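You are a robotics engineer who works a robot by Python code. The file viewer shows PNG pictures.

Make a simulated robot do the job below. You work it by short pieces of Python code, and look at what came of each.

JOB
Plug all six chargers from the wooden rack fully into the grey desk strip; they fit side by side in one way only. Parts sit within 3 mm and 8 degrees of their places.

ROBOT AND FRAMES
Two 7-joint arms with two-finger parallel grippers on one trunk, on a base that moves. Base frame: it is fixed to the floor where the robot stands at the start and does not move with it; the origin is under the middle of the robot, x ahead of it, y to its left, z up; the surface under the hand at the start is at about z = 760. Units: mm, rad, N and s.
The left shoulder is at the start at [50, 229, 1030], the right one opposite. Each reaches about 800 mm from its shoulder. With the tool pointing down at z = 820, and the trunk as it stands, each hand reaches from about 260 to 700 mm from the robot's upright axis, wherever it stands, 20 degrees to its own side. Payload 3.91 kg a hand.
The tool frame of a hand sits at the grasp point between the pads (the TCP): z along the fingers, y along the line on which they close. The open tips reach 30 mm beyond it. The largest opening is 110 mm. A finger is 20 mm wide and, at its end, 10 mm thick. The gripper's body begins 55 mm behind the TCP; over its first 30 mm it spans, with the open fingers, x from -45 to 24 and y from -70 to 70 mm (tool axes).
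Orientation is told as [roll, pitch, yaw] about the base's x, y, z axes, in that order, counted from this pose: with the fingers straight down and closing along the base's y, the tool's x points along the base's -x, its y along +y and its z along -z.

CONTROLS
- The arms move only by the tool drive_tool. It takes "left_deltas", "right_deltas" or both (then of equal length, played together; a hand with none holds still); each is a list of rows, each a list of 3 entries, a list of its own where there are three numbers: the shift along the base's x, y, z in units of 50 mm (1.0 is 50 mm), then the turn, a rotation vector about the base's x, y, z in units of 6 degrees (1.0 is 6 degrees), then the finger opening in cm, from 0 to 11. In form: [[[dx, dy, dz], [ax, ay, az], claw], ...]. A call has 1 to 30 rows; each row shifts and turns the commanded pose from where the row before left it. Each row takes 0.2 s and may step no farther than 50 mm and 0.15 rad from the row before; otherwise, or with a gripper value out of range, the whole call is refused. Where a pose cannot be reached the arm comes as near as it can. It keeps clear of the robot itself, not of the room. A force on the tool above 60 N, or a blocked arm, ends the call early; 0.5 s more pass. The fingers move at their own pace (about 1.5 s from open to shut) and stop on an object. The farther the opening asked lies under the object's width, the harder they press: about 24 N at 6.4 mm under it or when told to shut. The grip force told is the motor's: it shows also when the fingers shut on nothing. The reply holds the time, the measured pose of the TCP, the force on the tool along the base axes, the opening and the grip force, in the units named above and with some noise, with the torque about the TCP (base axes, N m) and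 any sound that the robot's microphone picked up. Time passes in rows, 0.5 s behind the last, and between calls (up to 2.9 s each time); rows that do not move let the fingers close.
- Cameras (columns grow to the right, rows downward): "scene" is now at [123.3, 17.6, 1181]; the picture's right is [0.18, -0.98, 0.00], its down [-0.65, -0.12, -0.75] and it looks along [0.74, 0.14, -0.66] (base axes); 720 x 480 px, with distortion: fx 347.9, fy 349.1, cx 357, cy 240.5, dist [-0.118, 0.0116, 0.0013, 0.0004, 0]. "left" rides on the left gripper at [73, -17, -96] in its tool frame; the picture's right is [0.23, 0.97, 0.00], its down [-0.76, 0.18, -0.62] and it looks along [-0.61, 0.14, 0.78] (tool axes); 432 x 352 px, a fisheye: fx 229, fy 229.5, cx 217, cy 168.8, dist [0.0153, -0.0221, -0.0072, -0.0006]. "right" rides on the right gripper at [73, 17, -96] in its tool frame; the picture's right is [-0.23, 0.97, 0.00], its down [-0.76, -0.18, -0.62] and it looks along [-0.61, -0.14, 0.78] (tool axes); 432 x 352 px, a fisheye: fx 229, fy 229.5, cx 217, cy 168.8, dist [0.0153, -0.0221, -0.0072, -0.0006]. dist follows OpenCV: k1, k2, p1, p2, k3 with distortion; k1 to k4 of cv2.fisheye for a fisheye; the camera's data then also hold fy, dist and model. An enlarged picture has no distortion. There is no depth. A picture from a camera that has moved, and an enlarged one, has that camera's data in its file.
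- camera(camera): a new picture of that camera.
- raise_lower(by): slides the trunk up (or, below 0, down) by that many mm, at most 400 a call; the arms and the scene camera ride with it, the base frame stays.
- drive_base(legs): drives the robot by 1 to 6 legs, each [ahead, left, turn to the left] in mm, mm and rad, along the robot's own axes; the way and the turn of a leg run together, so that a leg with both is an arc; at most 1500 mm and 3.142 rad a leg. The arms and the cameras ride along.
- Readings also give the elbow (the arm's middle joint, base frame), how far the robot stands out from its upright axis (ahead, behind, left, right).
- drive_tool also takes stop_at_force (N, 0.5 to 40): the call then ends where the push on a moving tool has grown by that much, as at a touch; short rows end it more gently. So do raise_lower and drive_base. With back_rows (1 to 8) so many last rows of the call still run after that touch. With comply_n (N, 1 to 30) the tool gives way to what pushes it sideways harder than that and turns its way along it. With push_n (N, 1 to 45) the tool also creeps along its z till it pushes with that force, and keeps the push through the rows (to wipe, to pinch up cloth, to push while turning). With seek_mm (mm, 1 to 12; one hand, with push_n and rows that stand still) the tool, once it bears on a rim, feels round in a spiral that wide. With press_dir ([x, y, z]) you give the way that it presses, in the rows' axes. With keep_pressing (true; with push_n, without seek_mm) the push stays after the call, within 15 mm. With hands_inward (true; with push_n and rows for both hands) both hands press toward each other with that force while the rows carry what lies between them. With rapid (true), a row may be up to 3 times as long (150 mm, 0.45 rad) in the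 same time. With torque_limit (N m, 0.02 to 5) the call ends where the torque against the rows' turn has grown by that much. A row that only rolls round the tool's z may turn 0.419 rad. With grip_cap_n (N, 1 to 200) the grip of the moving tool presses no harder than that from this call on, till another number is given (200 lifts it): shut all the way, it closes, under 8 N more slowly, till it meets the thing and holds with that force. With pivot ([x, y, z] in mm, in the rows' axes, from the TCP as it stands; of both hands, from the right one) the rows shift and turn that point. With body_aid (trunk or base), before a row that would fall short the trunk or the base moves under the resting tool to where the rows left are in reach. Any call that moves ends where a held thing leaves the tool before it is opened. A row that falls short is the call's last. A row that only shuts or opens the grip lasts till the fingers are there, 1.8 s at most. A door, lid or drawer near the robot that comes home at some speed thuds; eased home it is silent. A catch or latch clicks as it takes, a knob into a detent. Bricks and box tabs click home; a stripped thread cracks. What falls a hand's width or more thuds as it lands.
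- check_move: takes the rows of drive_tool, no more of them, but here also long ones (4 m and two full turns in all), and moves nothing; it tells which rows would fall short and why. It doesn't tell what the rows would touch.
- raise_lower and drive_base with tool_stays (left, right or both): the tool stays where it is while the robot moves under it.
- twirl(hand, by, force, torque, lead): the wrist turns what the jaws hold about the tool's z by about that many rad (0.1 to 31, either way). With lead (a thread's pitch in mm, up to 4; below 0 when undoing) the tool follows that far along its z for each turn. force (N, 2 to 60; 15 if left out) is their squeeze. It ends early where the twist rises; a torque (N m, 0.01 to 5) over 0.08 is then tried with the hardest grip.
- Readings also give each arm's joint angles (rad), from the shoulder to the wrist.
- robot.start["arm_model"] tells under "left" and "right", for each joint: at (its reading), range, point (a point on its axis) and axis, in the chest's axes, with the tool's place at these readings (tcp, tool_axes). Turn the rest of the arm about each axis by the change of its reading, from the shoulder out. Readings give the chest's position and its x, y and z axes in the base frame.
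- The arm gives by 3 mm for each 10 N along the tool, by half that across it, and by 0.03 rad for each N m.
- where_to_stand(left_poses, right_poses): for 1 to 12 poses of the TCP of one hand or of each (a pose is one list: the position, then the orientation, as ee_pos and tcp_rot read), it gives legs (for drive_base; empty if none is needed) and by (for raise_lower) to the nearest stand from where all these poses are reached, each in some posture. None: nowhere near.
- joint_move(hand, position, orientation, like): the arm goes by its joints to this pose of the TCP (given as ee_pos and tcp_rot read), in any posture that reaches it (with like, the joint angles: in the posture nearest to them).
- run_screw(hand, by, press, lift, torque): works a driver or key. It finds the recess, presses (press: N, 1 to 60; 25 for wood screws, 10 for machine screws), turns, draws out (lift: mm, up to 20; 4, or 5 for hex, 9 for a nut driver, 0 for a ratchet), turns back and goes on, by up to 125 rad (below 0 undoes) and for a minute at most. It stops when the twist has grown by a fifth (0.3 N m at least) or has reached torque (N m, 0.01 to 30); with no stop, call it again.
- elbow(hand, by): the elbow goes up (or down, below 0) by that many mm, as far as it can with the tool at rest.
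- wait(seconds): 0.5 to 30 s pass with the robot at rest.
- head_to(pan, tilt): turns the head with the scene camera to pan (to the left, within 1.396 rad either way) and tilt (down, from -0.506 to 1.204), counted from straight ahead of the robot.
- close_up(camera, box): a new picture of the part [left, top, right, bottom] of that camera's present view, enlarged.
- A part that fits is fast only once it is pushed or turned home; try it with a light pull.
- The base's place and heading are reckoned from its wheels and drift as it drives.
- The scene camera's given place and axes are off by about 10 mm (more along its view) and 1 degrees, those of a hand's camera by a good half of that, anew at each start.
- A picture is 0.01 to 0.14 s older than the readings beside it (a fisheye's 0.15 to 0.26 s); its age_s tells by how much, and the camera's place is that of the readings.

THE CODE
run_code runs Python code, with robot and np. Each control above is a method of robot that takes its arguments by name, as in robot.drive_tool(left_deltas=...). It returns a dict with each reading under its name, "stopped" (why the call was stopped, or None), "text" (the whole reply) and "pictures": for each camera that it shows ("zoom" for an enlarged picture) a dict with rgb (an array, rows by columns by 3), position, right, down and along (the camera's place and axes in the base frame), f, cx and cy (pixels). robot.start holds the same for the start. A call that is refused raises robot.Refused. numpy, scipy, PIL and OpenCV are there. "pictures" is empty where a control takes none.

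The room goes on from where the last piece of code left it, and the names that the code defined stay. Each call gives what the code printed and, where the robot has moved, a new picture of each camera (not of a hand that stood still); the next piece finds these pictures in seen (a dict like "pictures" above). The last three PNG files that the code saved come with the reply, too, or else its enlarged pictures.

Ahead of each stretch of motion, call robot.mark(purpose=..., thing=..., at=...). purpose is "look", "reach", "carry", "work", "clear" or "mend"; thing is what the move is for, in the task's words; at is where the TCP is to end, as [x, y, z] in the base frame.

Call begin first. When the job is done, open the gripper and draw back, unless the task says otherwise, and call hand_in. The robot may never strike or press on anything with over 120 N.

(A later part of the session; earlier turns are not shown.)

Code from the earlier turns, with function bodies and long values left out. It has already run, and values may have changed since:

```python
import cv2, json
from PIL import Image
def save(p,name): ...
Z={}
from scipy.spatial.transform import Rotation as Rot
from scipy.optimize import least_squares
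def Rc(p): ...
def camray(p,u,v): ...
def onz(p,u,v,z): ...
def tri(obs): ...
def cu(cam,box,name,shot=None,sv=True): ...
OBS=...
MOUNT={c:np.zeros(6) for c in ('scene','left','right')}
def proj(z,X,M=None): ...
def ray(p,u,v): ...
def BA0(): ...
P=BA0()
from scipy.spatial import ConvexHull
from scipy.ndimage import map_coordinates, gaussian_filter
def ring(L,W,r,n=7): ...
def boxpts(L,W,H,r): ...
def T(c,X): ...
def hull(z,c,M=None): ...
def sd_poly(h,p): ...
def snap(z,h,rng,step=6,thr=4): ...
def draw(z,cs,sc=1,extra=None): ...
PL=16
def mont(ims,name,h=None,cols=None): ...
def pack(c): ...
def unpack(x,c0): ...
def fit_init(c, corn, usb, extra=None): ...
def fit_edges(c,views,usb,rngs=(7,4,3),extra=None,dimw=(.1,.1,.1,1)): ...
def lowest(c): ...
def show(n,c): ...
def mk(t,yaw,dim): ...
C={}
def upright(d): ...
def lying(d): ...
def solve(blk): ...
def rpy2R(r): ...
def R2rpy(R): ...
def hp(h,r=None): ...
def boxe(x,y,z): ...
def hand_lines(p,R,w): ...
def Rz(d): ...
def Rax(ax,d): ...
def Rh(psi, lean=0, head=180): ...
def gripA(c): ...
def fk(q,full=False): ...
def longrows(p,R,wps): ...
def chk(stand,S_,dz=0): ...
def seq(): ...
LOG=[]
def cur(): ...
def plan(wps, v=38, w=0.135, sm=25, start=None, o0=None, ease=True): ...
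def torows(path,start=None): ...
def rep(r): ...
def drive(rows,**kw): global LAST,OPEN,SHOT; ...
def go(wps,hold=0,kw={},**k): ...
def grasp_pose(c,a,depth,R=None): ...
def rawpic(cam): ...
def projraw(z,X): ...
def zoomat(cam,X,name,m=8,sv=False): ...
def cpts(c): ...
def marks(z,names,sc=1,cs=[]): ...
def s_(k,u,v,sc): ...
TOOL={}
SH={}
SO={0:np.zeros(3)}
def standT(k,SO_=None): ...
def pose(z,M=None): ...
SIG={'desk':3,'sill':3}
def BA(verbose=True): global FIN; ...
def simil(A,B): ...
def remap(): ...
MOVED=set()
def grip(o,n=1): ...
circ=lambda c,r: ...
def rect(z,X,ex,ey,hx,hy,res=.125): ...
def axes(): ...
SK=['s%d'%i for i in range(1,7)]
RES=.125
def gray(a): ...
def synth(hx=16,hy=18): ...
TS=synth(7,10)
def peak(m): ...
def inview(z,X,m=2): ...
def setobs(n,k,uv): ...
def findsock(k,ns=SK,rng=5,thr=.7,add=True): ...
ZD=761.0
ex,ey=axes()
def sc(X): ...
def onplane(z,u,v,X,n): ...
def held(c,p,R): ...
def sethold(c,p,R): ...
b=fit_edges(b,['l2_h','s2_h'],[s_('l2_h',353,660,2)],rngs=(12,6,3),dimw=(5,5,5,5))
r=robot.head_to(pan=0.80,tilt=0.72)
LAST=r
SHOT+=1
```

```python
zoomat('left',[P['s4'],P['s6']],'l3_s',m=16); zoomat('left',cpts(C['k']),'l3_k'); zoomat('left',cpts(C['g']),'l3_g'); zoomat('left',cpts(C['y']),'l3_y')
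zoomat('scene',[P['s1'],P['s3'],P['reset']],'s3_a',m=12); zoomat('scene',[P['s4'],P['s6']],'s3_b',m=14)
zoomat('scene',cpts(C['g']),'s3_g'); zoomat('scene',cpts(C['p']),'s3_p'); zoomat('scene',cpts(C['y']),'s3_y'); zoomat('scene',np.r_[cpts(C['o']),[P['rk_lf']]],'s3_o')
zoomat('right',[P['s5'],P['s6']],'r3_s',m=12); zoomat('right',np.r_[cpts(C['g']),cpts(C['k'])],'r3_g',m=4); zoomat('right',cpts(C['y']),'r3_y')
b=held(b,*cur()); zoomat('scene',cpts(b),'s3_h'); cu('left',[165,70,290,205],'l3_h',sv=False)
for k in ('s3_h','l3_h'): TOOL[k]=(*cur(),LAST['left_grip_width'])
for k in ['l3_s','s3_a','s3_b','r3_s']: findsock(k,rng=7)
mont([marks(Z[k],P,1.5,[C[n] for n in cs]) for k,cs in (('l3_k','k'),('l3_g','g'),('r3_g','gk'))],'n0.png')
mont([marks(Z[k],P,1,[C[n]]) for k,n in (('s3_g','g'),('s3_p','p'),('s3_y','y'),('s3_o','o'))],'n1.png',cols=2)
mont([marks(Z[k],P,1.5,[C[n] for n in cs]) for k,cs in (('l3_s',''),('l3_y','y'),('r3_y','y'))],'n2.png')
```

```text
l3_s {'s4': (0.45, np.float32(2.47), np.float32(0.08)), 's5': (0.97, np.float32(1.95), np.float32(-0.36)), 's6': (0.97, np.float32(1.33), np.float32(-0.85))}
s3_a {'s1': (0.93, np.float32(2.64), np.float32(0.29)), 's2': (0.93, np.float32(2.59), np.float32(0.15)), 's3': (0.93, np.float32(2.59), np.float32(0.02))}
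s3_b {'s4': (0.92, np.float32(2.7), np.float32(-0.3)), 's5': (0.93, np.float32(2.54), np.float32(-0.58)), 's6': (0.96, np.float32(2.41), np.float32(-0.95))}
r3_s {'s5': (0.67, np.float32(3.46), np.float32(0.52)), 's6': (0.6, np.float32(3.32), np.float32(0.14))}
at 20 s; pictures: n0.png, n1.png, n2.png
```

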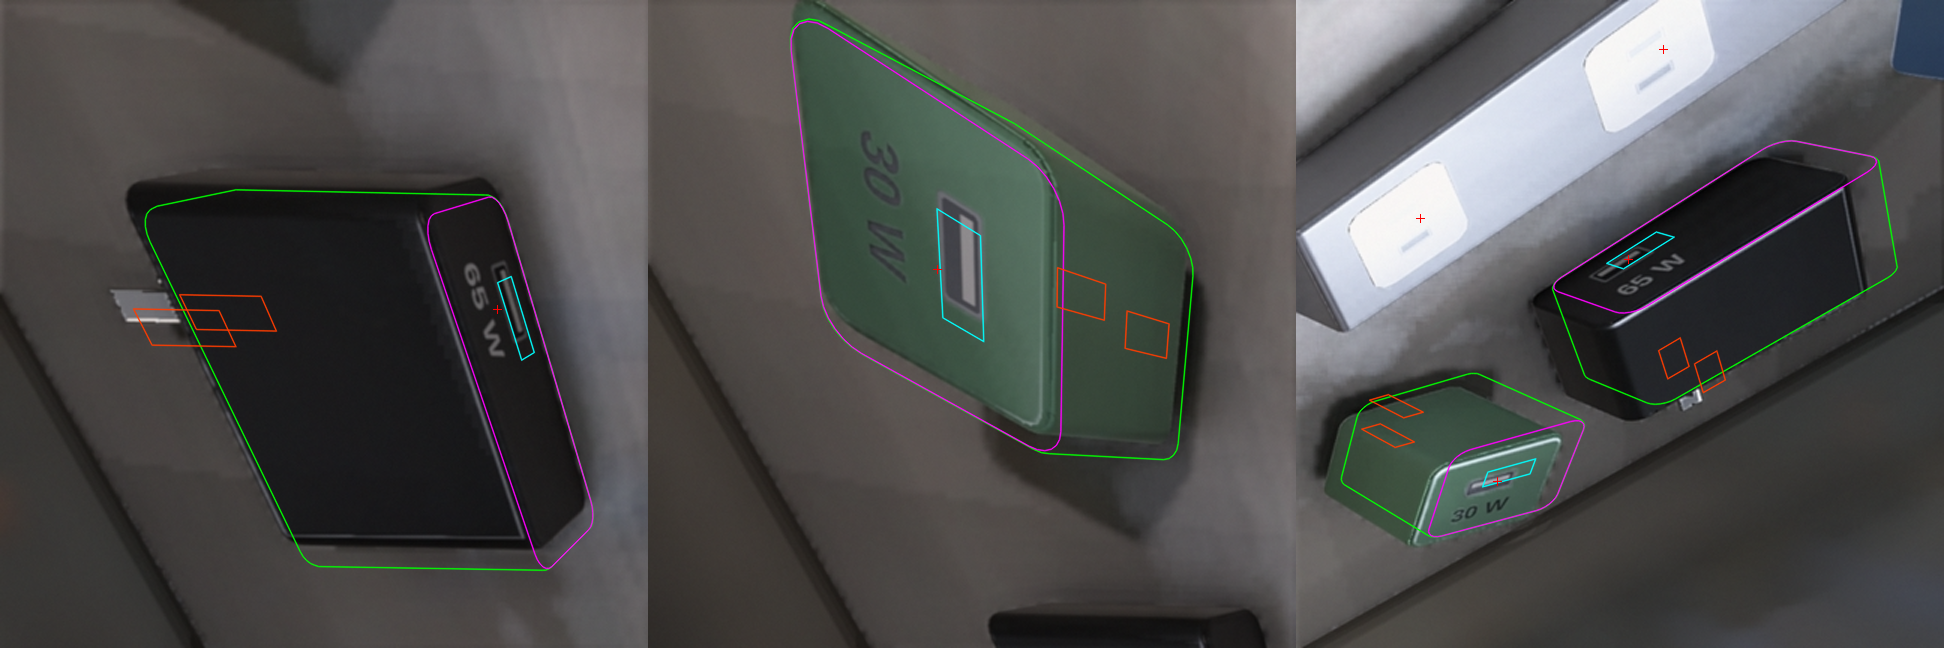

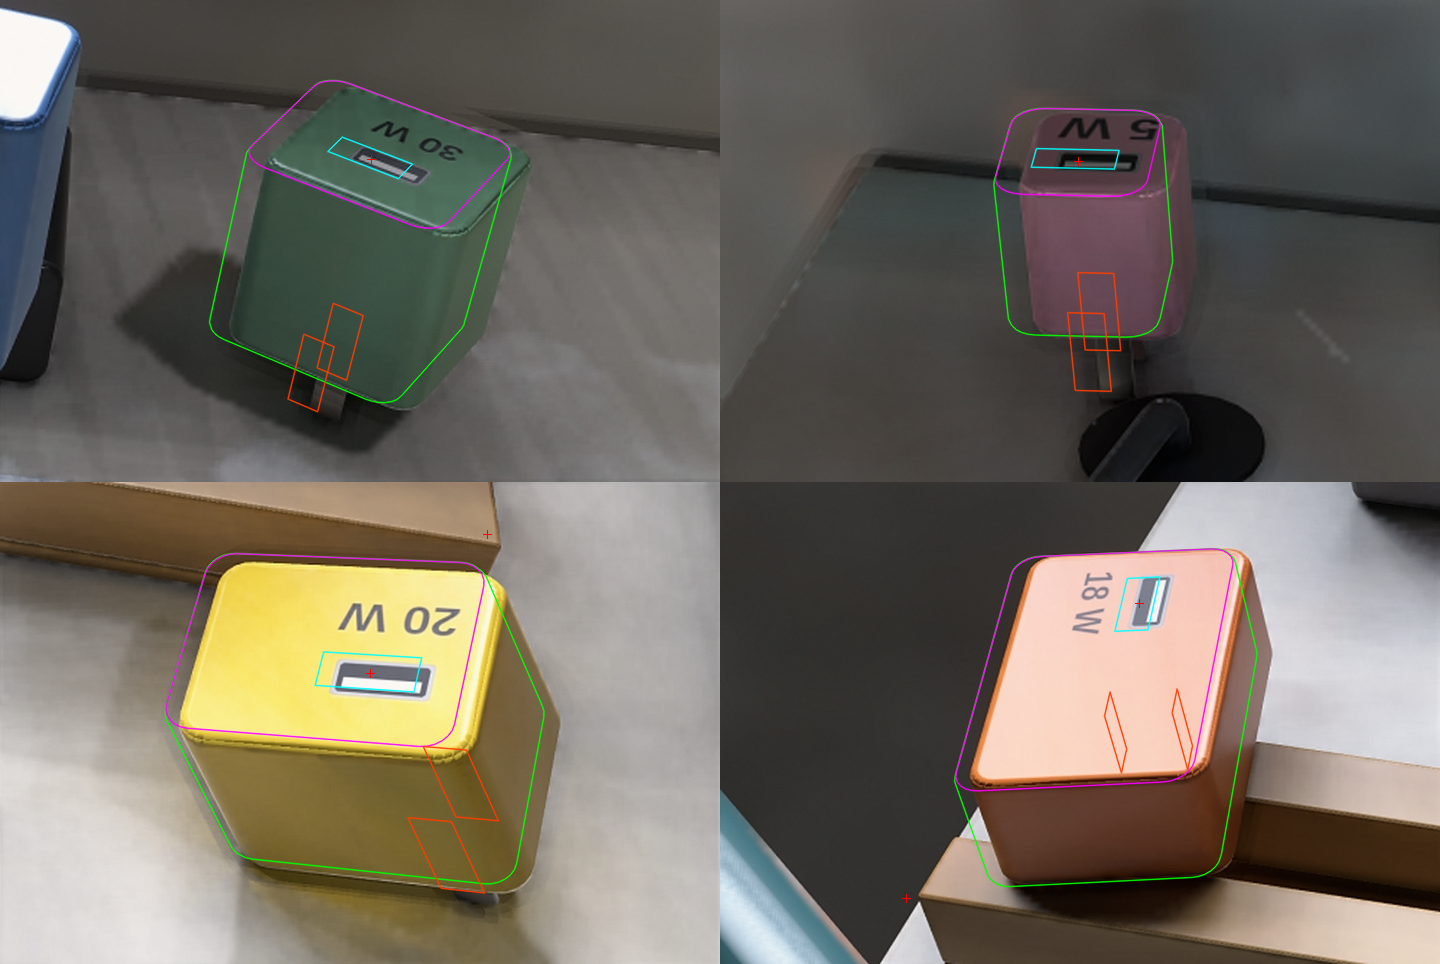

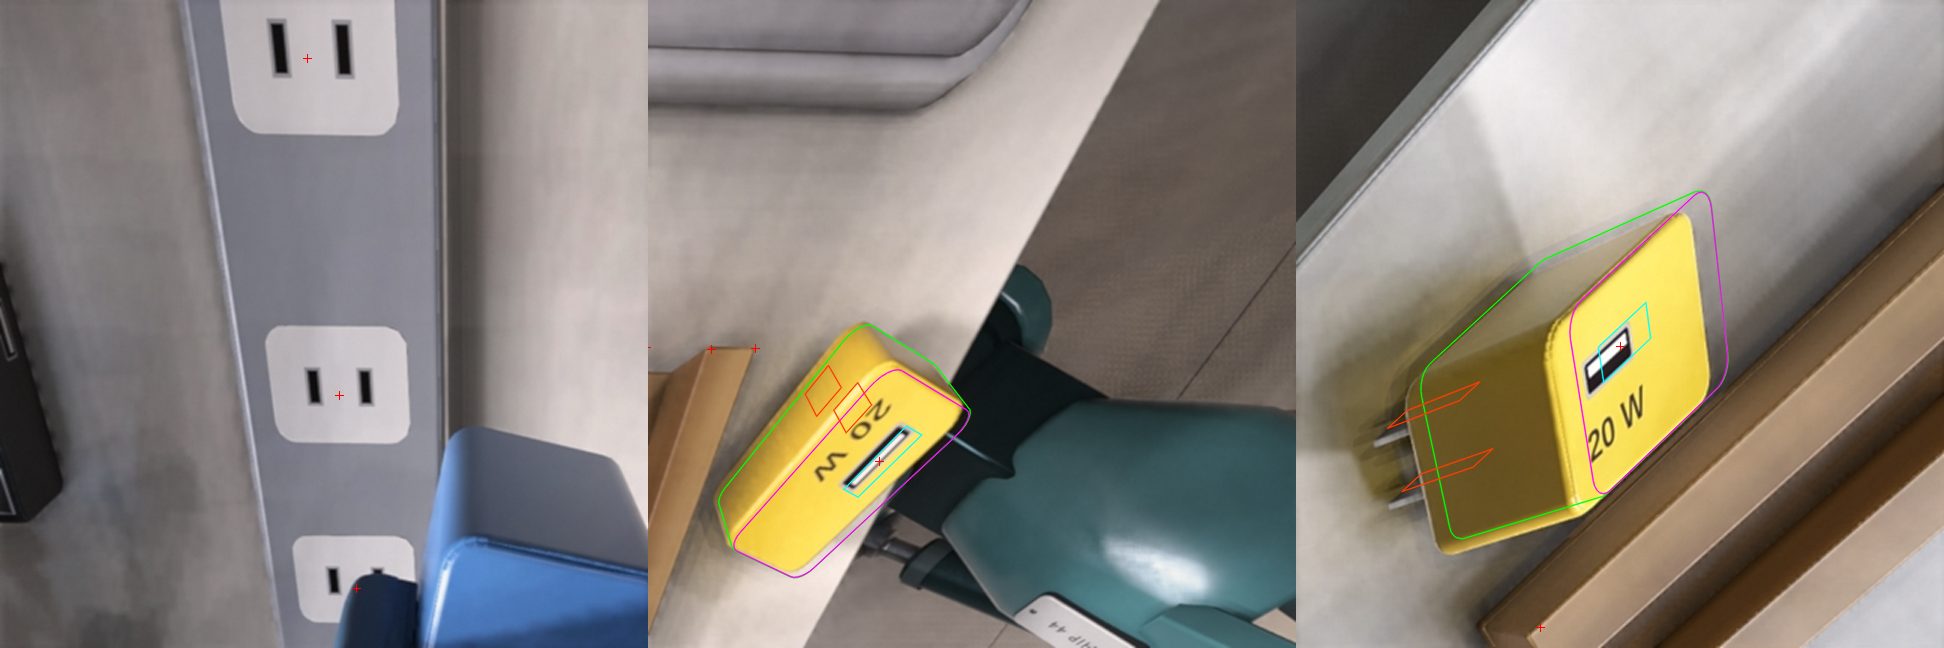

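```python
OBS['k_usb']+=[s_('l3_k',512,305,1.5),s_('r3_g',1616-1296,267,1.5)]
OBS['g_usb']+=[s_('l3_g',962-648,258,1.5),s_('r3_g',1490-1296,484,1.5),('s3_g',390,166)]
OBS['p_usb']+=[('s3_p',1097-720,162)]; OBS['y_usb']+=[('s3_y',384,680-482),s_('l3_y',876-648,457,1.5),s_('r3_y',1608-1296,361,1.5)]
OBS['o_usb']+=[('s3_o',1151-720,601-482)]; OBS['rk_lf']+=[('s3_o',920-720,896-482)]; OBS['rk_rf']+=[('s3_y',500,546-482),s_('l3_y',751-648,348,1.5),s_('r3_y',1528-1296,638,1.5)]
REF=2; SO={0:np.array([0,-2.,0]),1:np.array([0,-2.,0]),2:np.zeros(3)}
OBS.pop('sill')
BA()
def shiftto(n):
    c=C[n]; c['t']=c['t']+P[n+'_usb']-T(c,[*c['usb'],0])[0]
for n in 'oypgk': shiftto(n)
ZD=761
def upright0(d): return d['R'][:2,2]*300
def lying0(d): return (d['R'][:,1]-[0,0,-1])[:2]*300
VW={'o':['s_ob','l_o','r_ob','s2_o','s3_o'],'y':['s_y','l_y','r_y','l1_y','s2_y','s3_y','r3_y','r2_y'],'p':['s_p','l_s1','l2_p','s3_p','r2_s'],'g':['s_g','s2_g','s3_g','l3_g'],'k':['s_k','s2_k','l3_k','r3_g']}
EXT={'o':None,'y':None,'p':upright0,'g':upright0,'k':lying0}
for n in VW: C[n]=fit_edges(C[n],VW[n],OBS[n+'_usb'],rngs=(6,4,3),extra=EXT[n]); show(n,C[n])
mont([marks(Z[k],P,1.5,[C[n] for n in cs]) for k,cs in (('l3_k','k'),('l3_g','g'),('r3_y','y'))],'n3.png')
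mont([marks(Z[k],P,1,[C[n]]) for k,n in (('s3_g','g'),('s3_p','p'),('s2_k','k'),('l2_p','p'))],'n4.png',cols=2)
```

```text
scene [ 6.51 -1.41 10.77] [ 0.61 -0.07  0.23] sd [1.54 1.32 1.56]
left [-5.72 -0.43  3.04] [0.11 0.36 0.61] sd [0.42 0.58 1.05]
right [-0.94  4.9   2.09] [0.19 0.46 0.75] sd [1.54 1.84 1.47]
fin [ 9.68  0.88 29.23] stands {0: (array([-0.28, -0.07]), np.float64(-0.33)), 1: (array([-0.32, -0.09]), np.float64(-0.2)), 2: (array([0., 0.]), np.float64(0.0))} cost 28.2
{}
o_usb [549.36 268.63 810.05] [0.97 0.85 1.09] {}
b_usb [460.43 178.75 817.07] [0.82 0.81 0.91] {}
y_usb [468.14 -71.06 800.57] [0.83 0.83 0.97] {}
p_usb [795.53 250.16 806.07] [1.46 1.05 1.5 ] {}
reset [668.45 248.16 806.04] [0.96 0.85 1.14] {}
s1 [661.81 199.87 790.2 ] [0.77 0.73 1.04] {}
s2 [663.   164.92 790.2 ] [0.71 0.7  1.04] {}
s3 [664.13 131.98 790.2 ] [0.66 0.69 1.04] {}
s4 [665.76  81.11 790.21] [0.65 0.69 1.04] {}
s5 [667.56  29.14 790.2 ] [0.63 0.72 1.04] {}
s6 [669.66 -33.73 790.2 ] [0.69 0.78 1.04] {}
desk [409.98 304.98 759.15] [1.4  1.64 2.15] {}
rk_lf [495.04 293.58 782.51] [0.96 0.94 0.97] {}
rk_rb [522.5  -94.29 782.51] [0.92 0.89 0.98] {}
rk2_rf [541.91 -93.73 782.51] [0.93 0.88 0.98] {}
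scr_r [671.85 -66.25 764.22] [2.75 0.93 2.54] {}
rk_rf [508.81 -94.79 782.49] [0.84 0.85 0.97] {'s3_y': [-0.1, -2.2]}
sill_tf [ 811.9  -135.1   951.51] [54.01 13.96 20.04] {}
sill_bf [ 831.46 -140.47  917.73] [56.32 14.59 23.3 ] {}
sill_tb [ 875.43 -134.73  950.  ] [68.24 15.91 23.05] {}
g_usb [761.73 -51.25 818.78] [1.25 0.93 1.38] {}
k_usb [755.27  24.09 770.79] [1.05 0.84 1.37] {}
o t [534.01 268.79 809.16] dim [59.98 41.67 25.94  4.92] usb [-15.47   4.24] a [-0.959, -0.283, -0.002] c [-0.002, -0.003, 1.0] mad 0.26 low (np.float64(783.1222581716944), array([767.28, 767.26, 767.27, 767.24]))
y t [473.83 -66.04 796.27] dim [42.52 33.75 29.09  4.92] usb [-7.36  4.12] a [0.2, 0.837, -0.51] c [0.116, 0.496, 0.86] mad 0.47 low (np.float64(760.7792467354352), array([762.85, 762.82, 759.64, 759.61]))
p t [799.8  250.75 805.4 ] dim [25.89 27.31 28.78  4.97] usb [0.34 3.29] a [-0.169, 0.986, -0.001] c [-0.002, 0.001, 1.0] mad 0.49 low (np.float64(776.5868995219611), array([760.64, 760.61, 760.63, 760.6 ]))
g t [765.29 -53.22 818.13] dim [39.47 35.48 41.15  4.58] usb [0.48 3.24] a [0.448, 0.894, 0.003] c [-0.011, 0.002, 1.0] mad 0.54 low (np.float64(776.7487662704394), array([761.05, 760.9 , 761.06, 760.92]))
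k t [755.19  36.35 775.49] dim [66.27 28.77 52.28  4.91] usb [-12.26   4.95] a [-0.024, 1.0, -0.002] c [-0.999, -0.024, -0.021] mad 0.44 low (np.float64(761.0782281729848), array([783.29, 770.6 , 783.28, 770.58]))
at 20 s; pictures: n3.png, n4.png
```

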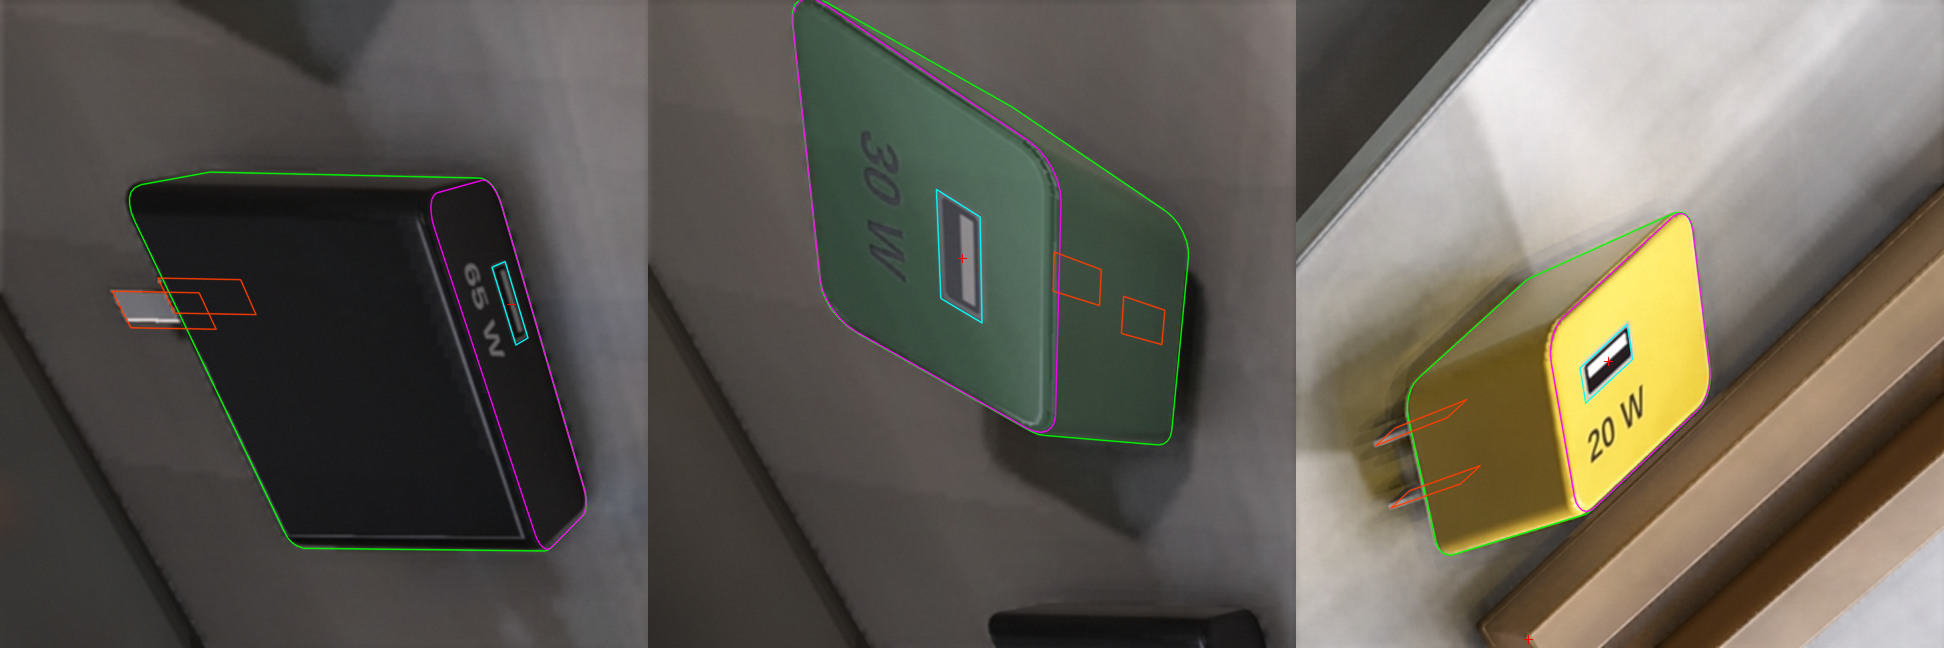

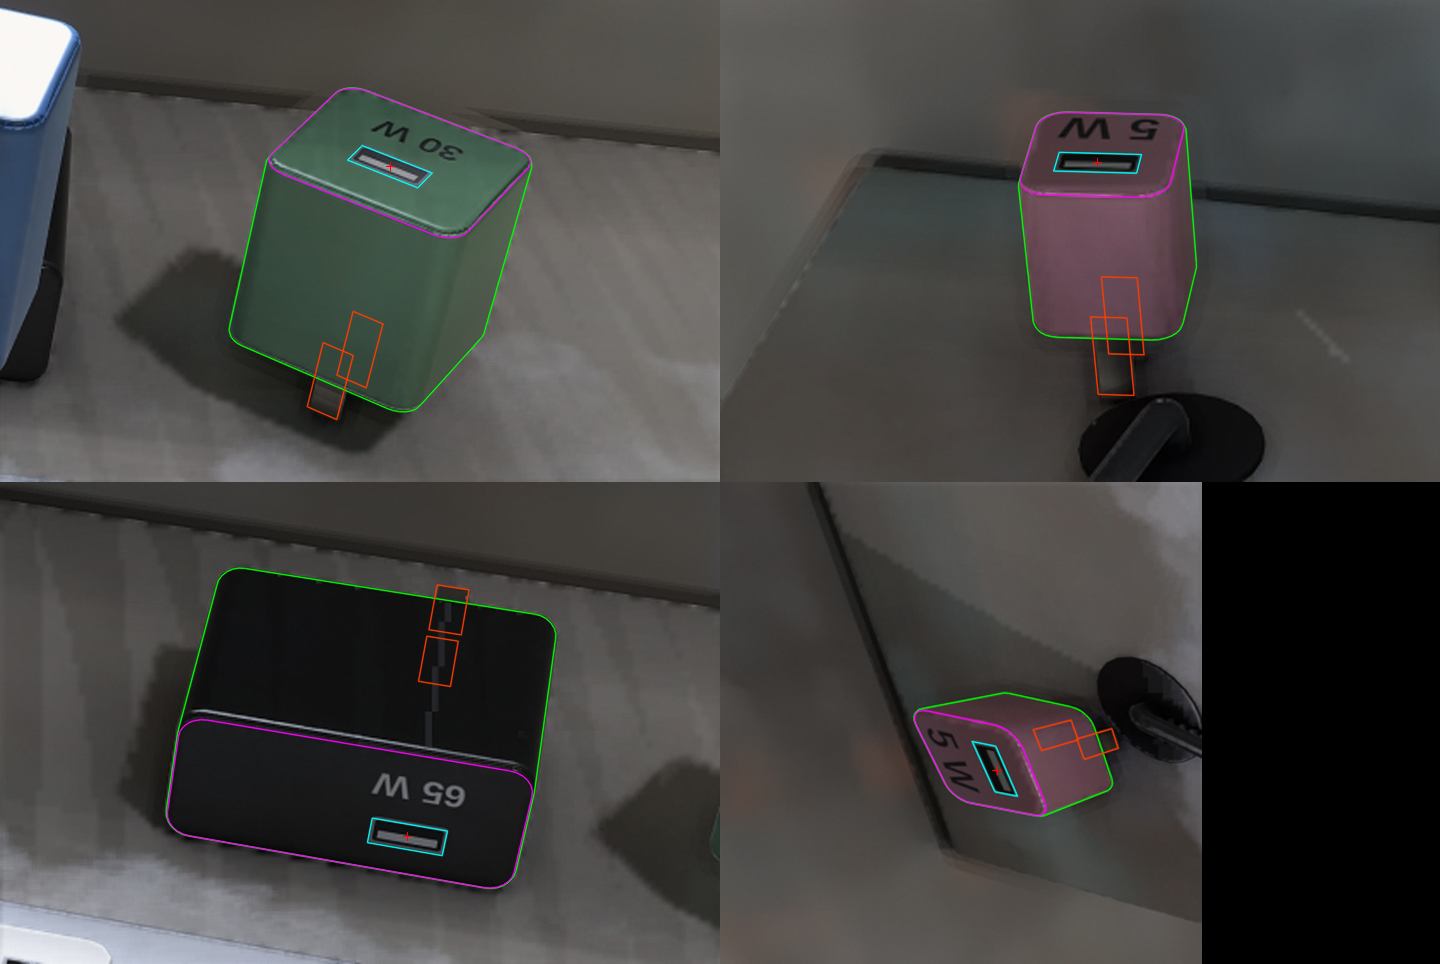

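```python
def finger_hulls(z,p,R,w,pad=1.5):
    out=[]
    for s in (-1,1):
        X=np.array([[x,s*y,zz] for x in(-10-pad,10+pad) for y,zz in((w/2-0.5,30+pad),(w/2+11+pad,30+pad),(w/2+15+pad,5),(w/2+18,-55),(w/2-.5,-55))])
        out.append(p+X@R.T)
    return out
def occluded(z,X,p,R,w):
    # is the sight line to each point cut by a finger or the body?
    o,_=pose(z); ot=R.T@(o-p); Xt=(X-p)@R; res=np.zeros(len(X),bool)
    boxes=[((-11.5,11.5),(w/2-.3,w/2+17),(-55,31.5)),((-11.5,11.5),(-w/2-17,-w/2+.3),(-55,31.5)),((-15,15),(w/2-.3,w/2+19),(-55,-40)),((-15,15),(-w/2-19,-w/2+.3),(-55,-40)),((-42,22),(-66,66),(-110,-53))]
    for bx in boxes:
        lo=np.array([a[0] for a in bx]);hi=np.array([a[1] for a in bx]); d=Xt-ot
        t0=(lo-ot)/d;t1=(hi-ot)/d; a=np.minimum(t0,t1).max(1);b_=np.maximum(t0,t1).min(1)
        res|=(a<b_)&(a<1.03)&(b_>0)
    return res
def edgepts(z,c,rng,tool=None,step=5):
    X=T(c,boxpts(*c['dim'])); q=proj(z,X); v=ConvexHull(q).vertices; h=q[v]; pts=snap(z,h,rng,step)
    if tool is None or len(pts)==0: return pts
    s=np.linspace(0,1,25)[:,None,None]; D=(X[v][None]*(1-s)+X[np.roll(v,-1)][None]*s).reshape(-1,3); dq=proj(z,D)
    j=np.linalg.norm(pts[:,None]-dq[None],axis=2).argmin(1)
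    return pts[~occluded(z,D[j],*tool)]
def fit_held(c,views,usb=[],rngs=(8,4,3),axis=1,wy=.3,wr=.4,free=()):
    c=dict(c); c0=dict(c)
    def mkc(x):
        d=dict(c); d['ht']=x[:3]; d['hR']=Rot.from_rotvec(x[3:6]).as_matrix()@c0['hR']; d['dim']=c0['dim']+np.r_[x[6:9],0]; return d
    x=np.r_[c['ht'],0,0,0,0,0,0]
    for rng in rngs:
        pts={k:edgepts(Z[k],held(mkc(x),*TOOL[k][:2]),rng,TOOL[k]) for k in views}
        def res(x):
            d=mkc(x); o=[sd_poly(hull(Z[k],held(d,*TOOL[k][:2])),pts[k])*min(1,4/pxmm(Z[k],TOOL[k][0])) for k in views]
            for k,u,v in usb: o.append(1.5*(proj(Z[k],T(held(d,*TOOL[k][:2]),[*d['usb'],0]))[0]-[u,v]))
            ax=d['hR'][:,axis]; cen=d['ht']-d['hR'][:,2]*d['dim'][2]/2
            o.append([3*cen[1]/wy,3*np.degrees(ax[0])/wr,3*np.degrees(ax[2])/wr]); o.append(x[6:9]*np.array([.3 if i in free else 15 for i in range(3)]))
            return np.concatenate(o)
        s=least_squares(res,x,loss='soft_l1',f_scale=.8,x_scale=[1,1,1,.02,.02,.02,1,1,1]); x=s.x
    d=mkc(x); d['mad']=float(np.median(abs(s.fun))); d['pts']=pts
    print('held ht',d['ht'],'hR',d['hR'].round(3).tolist(),'dim',d['dim'],'mad',round(d['mad'],2),{k:len(v) for k,v in pts.items()}); return d
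def pxmm(z,X): return z['f']/((X-pose(z)[0])@pose(z)[1][:,2])
def drawheld(k,c,sc=1.5):
    im=marks(Z[k],SK,sc,[held(c,*TOOL[k][:2])])
    for q in c.get('pts',{}).get(k,[]): cv2.circle(im,tuple(int(round((a+.5)*sc-.5)) for a in q),1,(255,255,0),-1)
    return im
b=sethold(dict(C['b']),*hp('left',LOG[2]))
b=fit_held(b,['l3_h','s3_h'],[s_('l3_h',353,660,2)],rngs=(10,5,3))
mont([drawheld('l3_h',b,2),drawheld('s3_h',b,2)],'n5.png')
def target(c,sock,h,da=0,db=0,dyaw=0):
    # hand pose that puts the prong tips h above the socket's face
    ex,ey=axes(); Rw=Rz(dyaw)@np.stack([ex,ey,[0,0,1]],1); pa=c.get('pa',c['usb'][0])
    t=P[sock]+da*ex+db*ey+[0,0,h]-Rw@np.array([pa,0,-c['dim'][2]-PL])
    R=Rw@c['hR'].T; return t-R@c['ht'],R
pt,Rt=target(b,'s3',6); print(pt,R2rpy(Rt))
```

```text
held ht [ 5.77  0.3  -0.74] hR [[1.0, 0.0, 0.001], [0.0, -1.0, -0.006], [0.001, 0.006, -1.0]] dim [52.87 30.05 44.78  5.1 ] mad 0.3 {'l3_h': 122, 's3_h': 164}
[664.51 129.47 856.24] [-0.01  0.    1.6 ]
at 20 s; pictures: none, as the robot has not moved
```

```python
def mont(ims,name,h=None,cols=None):
    h=h or max(i.shape[0] for i in ims); ims=[cv2.resize(i,(int(i.shape[1]*h/i.shape[0]),h),interpolation=cv2.INTER_AREA if i.shape[0]>h else cv2.INTER_CUBIC) for i in ims]
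    cols=cols or len(ims); rows=[np.concatenate(ims[i:i+cols],1) for i in range(0,len(ims),cols)]; w=max(r.shape[1] for r in rows)
    im=np.concatenate([np.pad(r,((0,0),(0,w-r.shape[1]),(0,0))) for r in rows],0)
    if im.shape[1]>1950: im=cv2.resize(im,None,fx=1950/im.shape[1],fy=1950/im.shape[1],interpolation=cv2.INTER_AREA)
    Image.fromarray(im).save(name)
robot.mark(purpose='carry',thing='blue 45 W charger',at=(pt-[0,0,22]).tolist())
r=go([(pt+[-2,-6,30],Rt,15),(pt,Rt,15)],v=28,sm=20,hold=1)
def slots(n):
    ex,ey=axes(); return [np.array([P[n]+i*4.4*ex+(s*6.35+j*1.95)*ey for i,j in((-1,-1),(1,-1),(1,1),(-1,1),(-1,-1))]) for s in(-1,1)]
def hoverpics(c,sock,tag,ns=SK):
    p,R=cur(); h=held(c,p,R); w=LAST['left_grip_width']
    ex,ey=axes()
    zoomat('scene',np.r_[cpts(h),[P[sock]-22*ey]],'s%s_h'%tag,m=5); zoomat('scene',[P[sock]-30*ex-20*ey,P[sock]+30*ex+[0,0,25]],'s%s_z'%tag,m=2)
    zoomat('left',cpts(h),'l%s_h'%tag,m=10); zoomat('left',[P[sock]+i*70*ex+j*20*ey for i in(-1,1) for j in(-1,1)],'l%s_s'%tag,m=2)
    zoomat('right',np.r_[cpts(h),[P[sock]]],'r%s_h'%tag,m=6)
    for k in ('s%s_h','s%s_z','l%s_h','l%s_s','r%s_h'): TOOL[k%tag]=(p,R,w)
    return h
h=hoverpics(b,'s3','4')
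mont([draw(Z['s4_z'],[h],1.4,slots('s3')),draw(Z['s4_h'],[h],1.4)],'h0.png')
mont([marks(Z[k],SK,1.5,[h]) for k in ('l4_h','l4_s','r4_h')],'h1.png')
```

```text
t 21.4 stopped None | pos [664.7, 128.8, 854.6] rot [-0.005, -0.002, 1.599] F [-0.3, 0.5, -0.3] T [0.03, -0.02, -0.02] w 29.7 gf 24.1 q [1.887, 1.274, -1.902, 1.784, -1.492, 1.525, -0.478] elbow [499.9, 382.8, 1057.5] chest [87.7, 27.2, 1030.8]
  >> left joints allow a turn about the tool's z of: [2.443, -3.491] / stops so far: 1
  err [ 0.19 -0.67 -1.64] [ 0.18  0.05 -0.33]
at 21 s; pictures: scene, left, h0.png, h1.png
```

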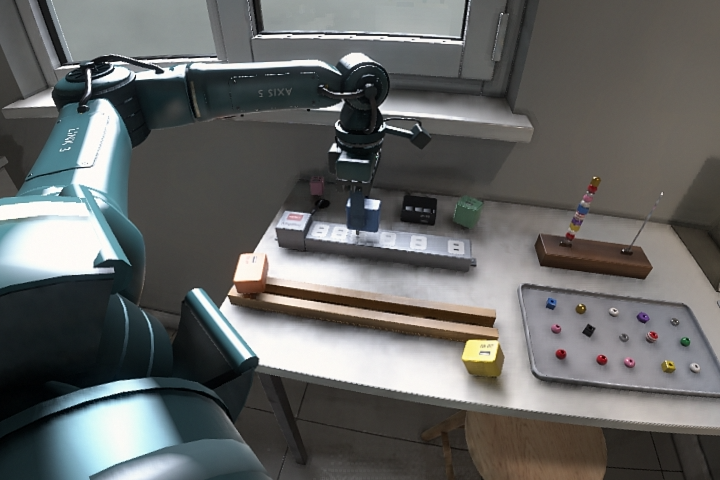

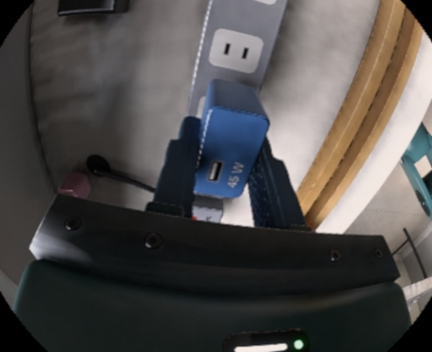

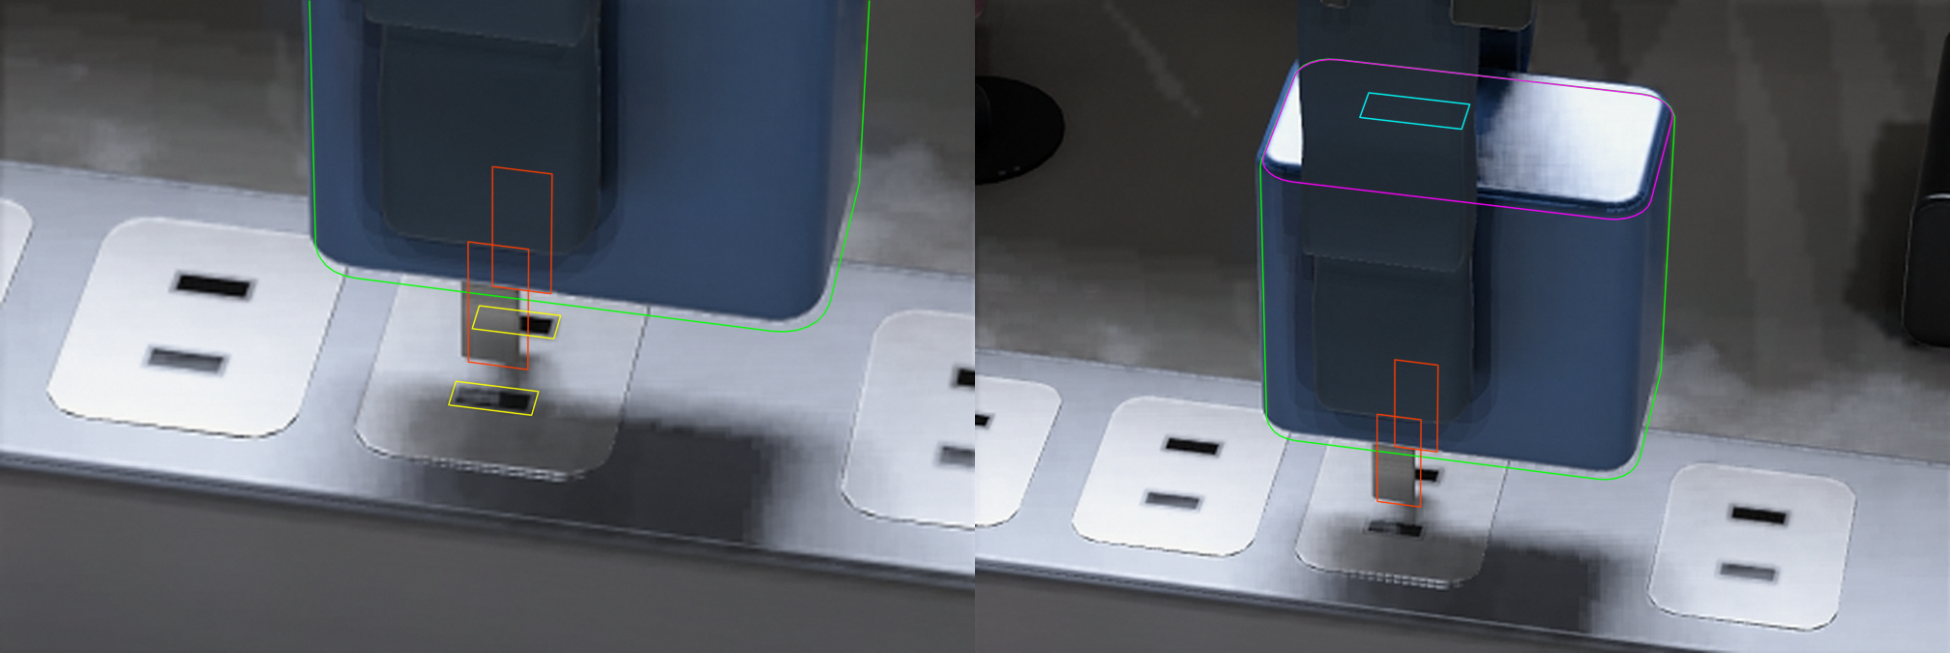

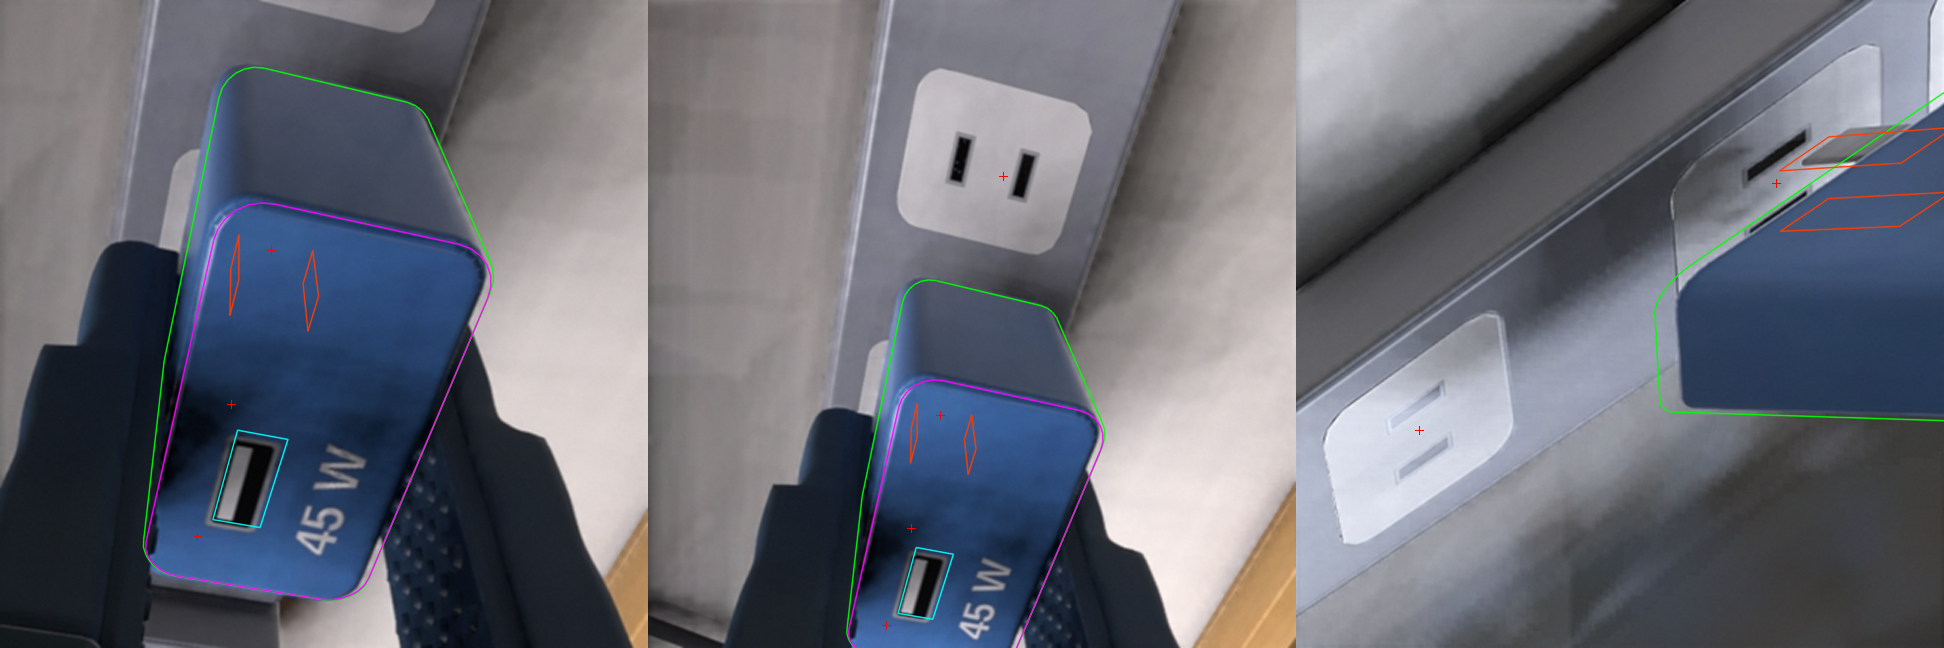

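```python
def snapline(z,A,B,rng,n=8,thr=3):
    im=gaussian_filter(z['rgb'].astype(float),(0.7,0.7,0)); im=np.sqrt(im)*12
    a,b_=proj(z,np.array([A,B])); d=(b_-a)/np.linalg.norm(b_-a); nn=np.array([d[1],-d[0]]); out=[];ss=[]
    for s in (np.arange(n)+.5)/n:
        p=proj(z,A+(B-A)*s)[0]; ts=np.arange(-rng-1,rng+1.01,.25); q=p+ts[:,None]*nn
        if q.min()<1 or q[:,0].max()>im.shape[1]-2 or q[:,1].max()>im.shape[0]-2: continue
        v=np.stack([map_coordinates(im[...,k],[q[:,1],q[:,0]],order=1) for k in range(3)],1); g=np.linalg.norm(v[8:]-v[:-8],axis=1)
        j=np.argmax(g*np.exp(-.5*(ts[4:-4]/(1.5*rng))**2))
        if g[j]>thr and 0<j<len(g)-1:
            w=np.where(np.abs(np.arange(len(g))-j)<=4,np.maximum(g-.7*g[j],0),0); out.append(p+nn*(w@ts[4:-4]/w.sum())); ss.append(s)
    return np.array(out).reshape(-1,2),np.array(ss)
def dline(z,A,B,pts,M=None):
    a,b_=proj(z,np.array([A,B]),M); d=(b_-a)/np.linalg.norm(b_-a); return (pts-a)@np.array([d[1],-d[0]])
def sockobs(k,rng=4,thr=.75,ns=SK):
    ex,ey=axes(); z=Z[k]; out=[]
    for n in ns:
        if not inview(z,P[n]+np.array([i*5*ex+j*8*ey for i in(-1,1) for j in(-1,1)])): continue
        g=gray(rect(z,P[n],ex,ey,7+rng,10+rng)); mx,a,b_=peak(cv2.matchTemplate(g,TS,cv2.TM_CCOEFF_NORMED))
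        if mx>thr:
            X=P[n]+a*ex+b_*ey; out.append((k,P[n],proj(z,X)[0]))
    return out
SW=20.5
def relfit(c,sock,tag,views=None,usb=[],prong=True,extra_pts=[],rngs=(12,6,3),axis=1,use=None,prongviews=None):
    views=views or [k%tag for k in ('s%s_h','l%s_h','r%s_h')]
    allv=[k for k in Z if k[1:].startswith(tag+'_')]; p,R,w=TOOL[views[0]]
    shots=sorted({Z[k]['shot'] for k in allv}); so=sum([sockobs(k,ns=use or SK) for k in allv],[])+list(extra_pts)
    sg={'s':[.5,.5,.5,.002,.002,.002],'r':[.7,.7,.7,.004,.004,.004],'l':[1,1,1,.008,.008,.008]}
    h0=held(c,p,R); pa0=c.get('pa',c['usb'][0]); ex,ey=axes()
    def un(x):
        d=dict(h0); d['t']=h0['t']+x[:3]; d['R']=Rot.from_rotvec(x[3:6]).as_matrix()@h0['R']; d['pa']=pa0+x[6]
        return d,dict(m=MOUNT,so=SO,sh={**SH,**{s:x[7+6*i:13+6*i] for i,s in enumerate(shots)}})
    def pedges(d):
        H=d['dim'][2]; pa=d['pa']; y=-7.1; f=lambda a,zz:T(d,[pa+a,y,-H-zz])[0]
        return [(f(-3.15,11),f(-3.15,15)),(f(3.15,11),f(3.15,15)),(f(-2.3,16),f(2.3,16))]
    x=np.zeros(7+6*len(shots))
    for it,rng in enumerate(rngs):
        d,M=un(x); SH.update(M['sh']); Rt_=d['R']@c['hR'].T; tool=(d['t']-Rt_@c['ht'],Rt_,w)
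        pts={k:edgepts(Z[k],d,rng*(1 if it else pxmm(Z[k],p)/5),tool) for k in views}
        pe=[]
        if prong and it>0:
            for k in (prongviews or ['s%s_z'%tag]):
                for j,(A,B) in enumerate(pedges(d)): pe.append((k,j,snapline(Z[k],A,B,min(rng,5),5)[0]))
        def res(x):
            d,M=un(x); o=[]
            for k in views: o.append(sd_poly(hull(Z[k],d,M),pts[k])/max(.3*pxmm(Z[k],p),1)*.6)
            for k,X,uv in so: o.append((proj(Z[k],X,M)[0]-uv)/max(.1*pxmm(Z[k],X),.5))
            for k,u,v in usb: o.append((proj(Z[k],T(d,[*d['usb'],0]),M)[0]-[u,v])/1.5)
            E=pedges(d)
            for k,j,q in pe: o.append(dline(Z[k],*E[j],q,M)/(.25*pxmm(Z[k],p)))
            o+= [x[:3]/1.5,x[3:6]/.012,[x[6]/.5]]+[x[7+6*i:13+6*i]/sg[s[0]] for i,s in enumerate(shots)]
            return np.concatenate(o)
        s=least_squares(res,x,loss='soft_l1',f_scale=1,x_scale='jac'); x=s.x
    d,M=un(x); SH.update(M['sh']); d['pts']=pts
    tip=T(d,[d['pa'],0,-d['dim'][2]-PL])[0]-P[sock]; Rw=np.stack([ex,ey,[0,0,1]],1); rv=np.degrees(Rot.from_matrix(Rw.T@d['R']).as_rotvec())
    print('socks',[(k,) for k,_,_ in so].__len__(),'dx',x[:3],'dr',np.degrees(x[3:6]),'pa',round(d['pa'],2),{s_:np.r_[x[7+6*i:10+6*i],np.degrees(x[10+6*i:13+6*i])].round(2).tolist() for i,s_ in enumerate(shots)})
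    print('TIP along,across,up',tip@Rw,'rot',rv)
    ims=[]
    for k in ['s%s_z'%tag]+views+['l%s_s'%tag]:
        im=draw(Z[k],[d],1.5,sum([slots(n) for n in SK if inview(Z[k],P[n],-50)],[]))
        for q in pts.get(k,[]): cv2.circle(im,tuple(int(round((a+.5)*1.5-.5)) for a in q),1,(255,255,255),-1)
        ims.append(im)
    mont(ims[:2],'h0.png'); mont(ims[2:],'h1.png')
    c2=dict(c); c2['pa']=d['pa']; sethold(d,p,R); c2['ht']=d['ht']; c2['hR']=d['hR']
    return c2
b2=relfit(b,'s3','4')
pt,Rt=target(b2,'s3',2); print(pt-cur()[0],np.degrees(Rot.from_matrix(Rt@cur()[1].T).as_rotvec()))
```

```text
socks 4 dx [-0.39  0.43  1.9 ] dr [-0.15  0.54 -0.45] pa -8.36 {'left7': [1.98, 1.34, 1.12, 0.1, -0.13, 0.27], 'right7': [-0.03, 0.04, -0.04, 0.02, -0.07, -0.04], 'scene7': [0.05, 0.01, -0.45, 0.0, -0.01, 0.02]}
TIP along,across,up [ 0.11 -0.75  6.24] rot [-0.58  0.05 -0.78]
[ 0.19  0.18 -4.23] [-0.03 -0.58  0.78]
at 21 s; pictures: h0.png, h1.png
```

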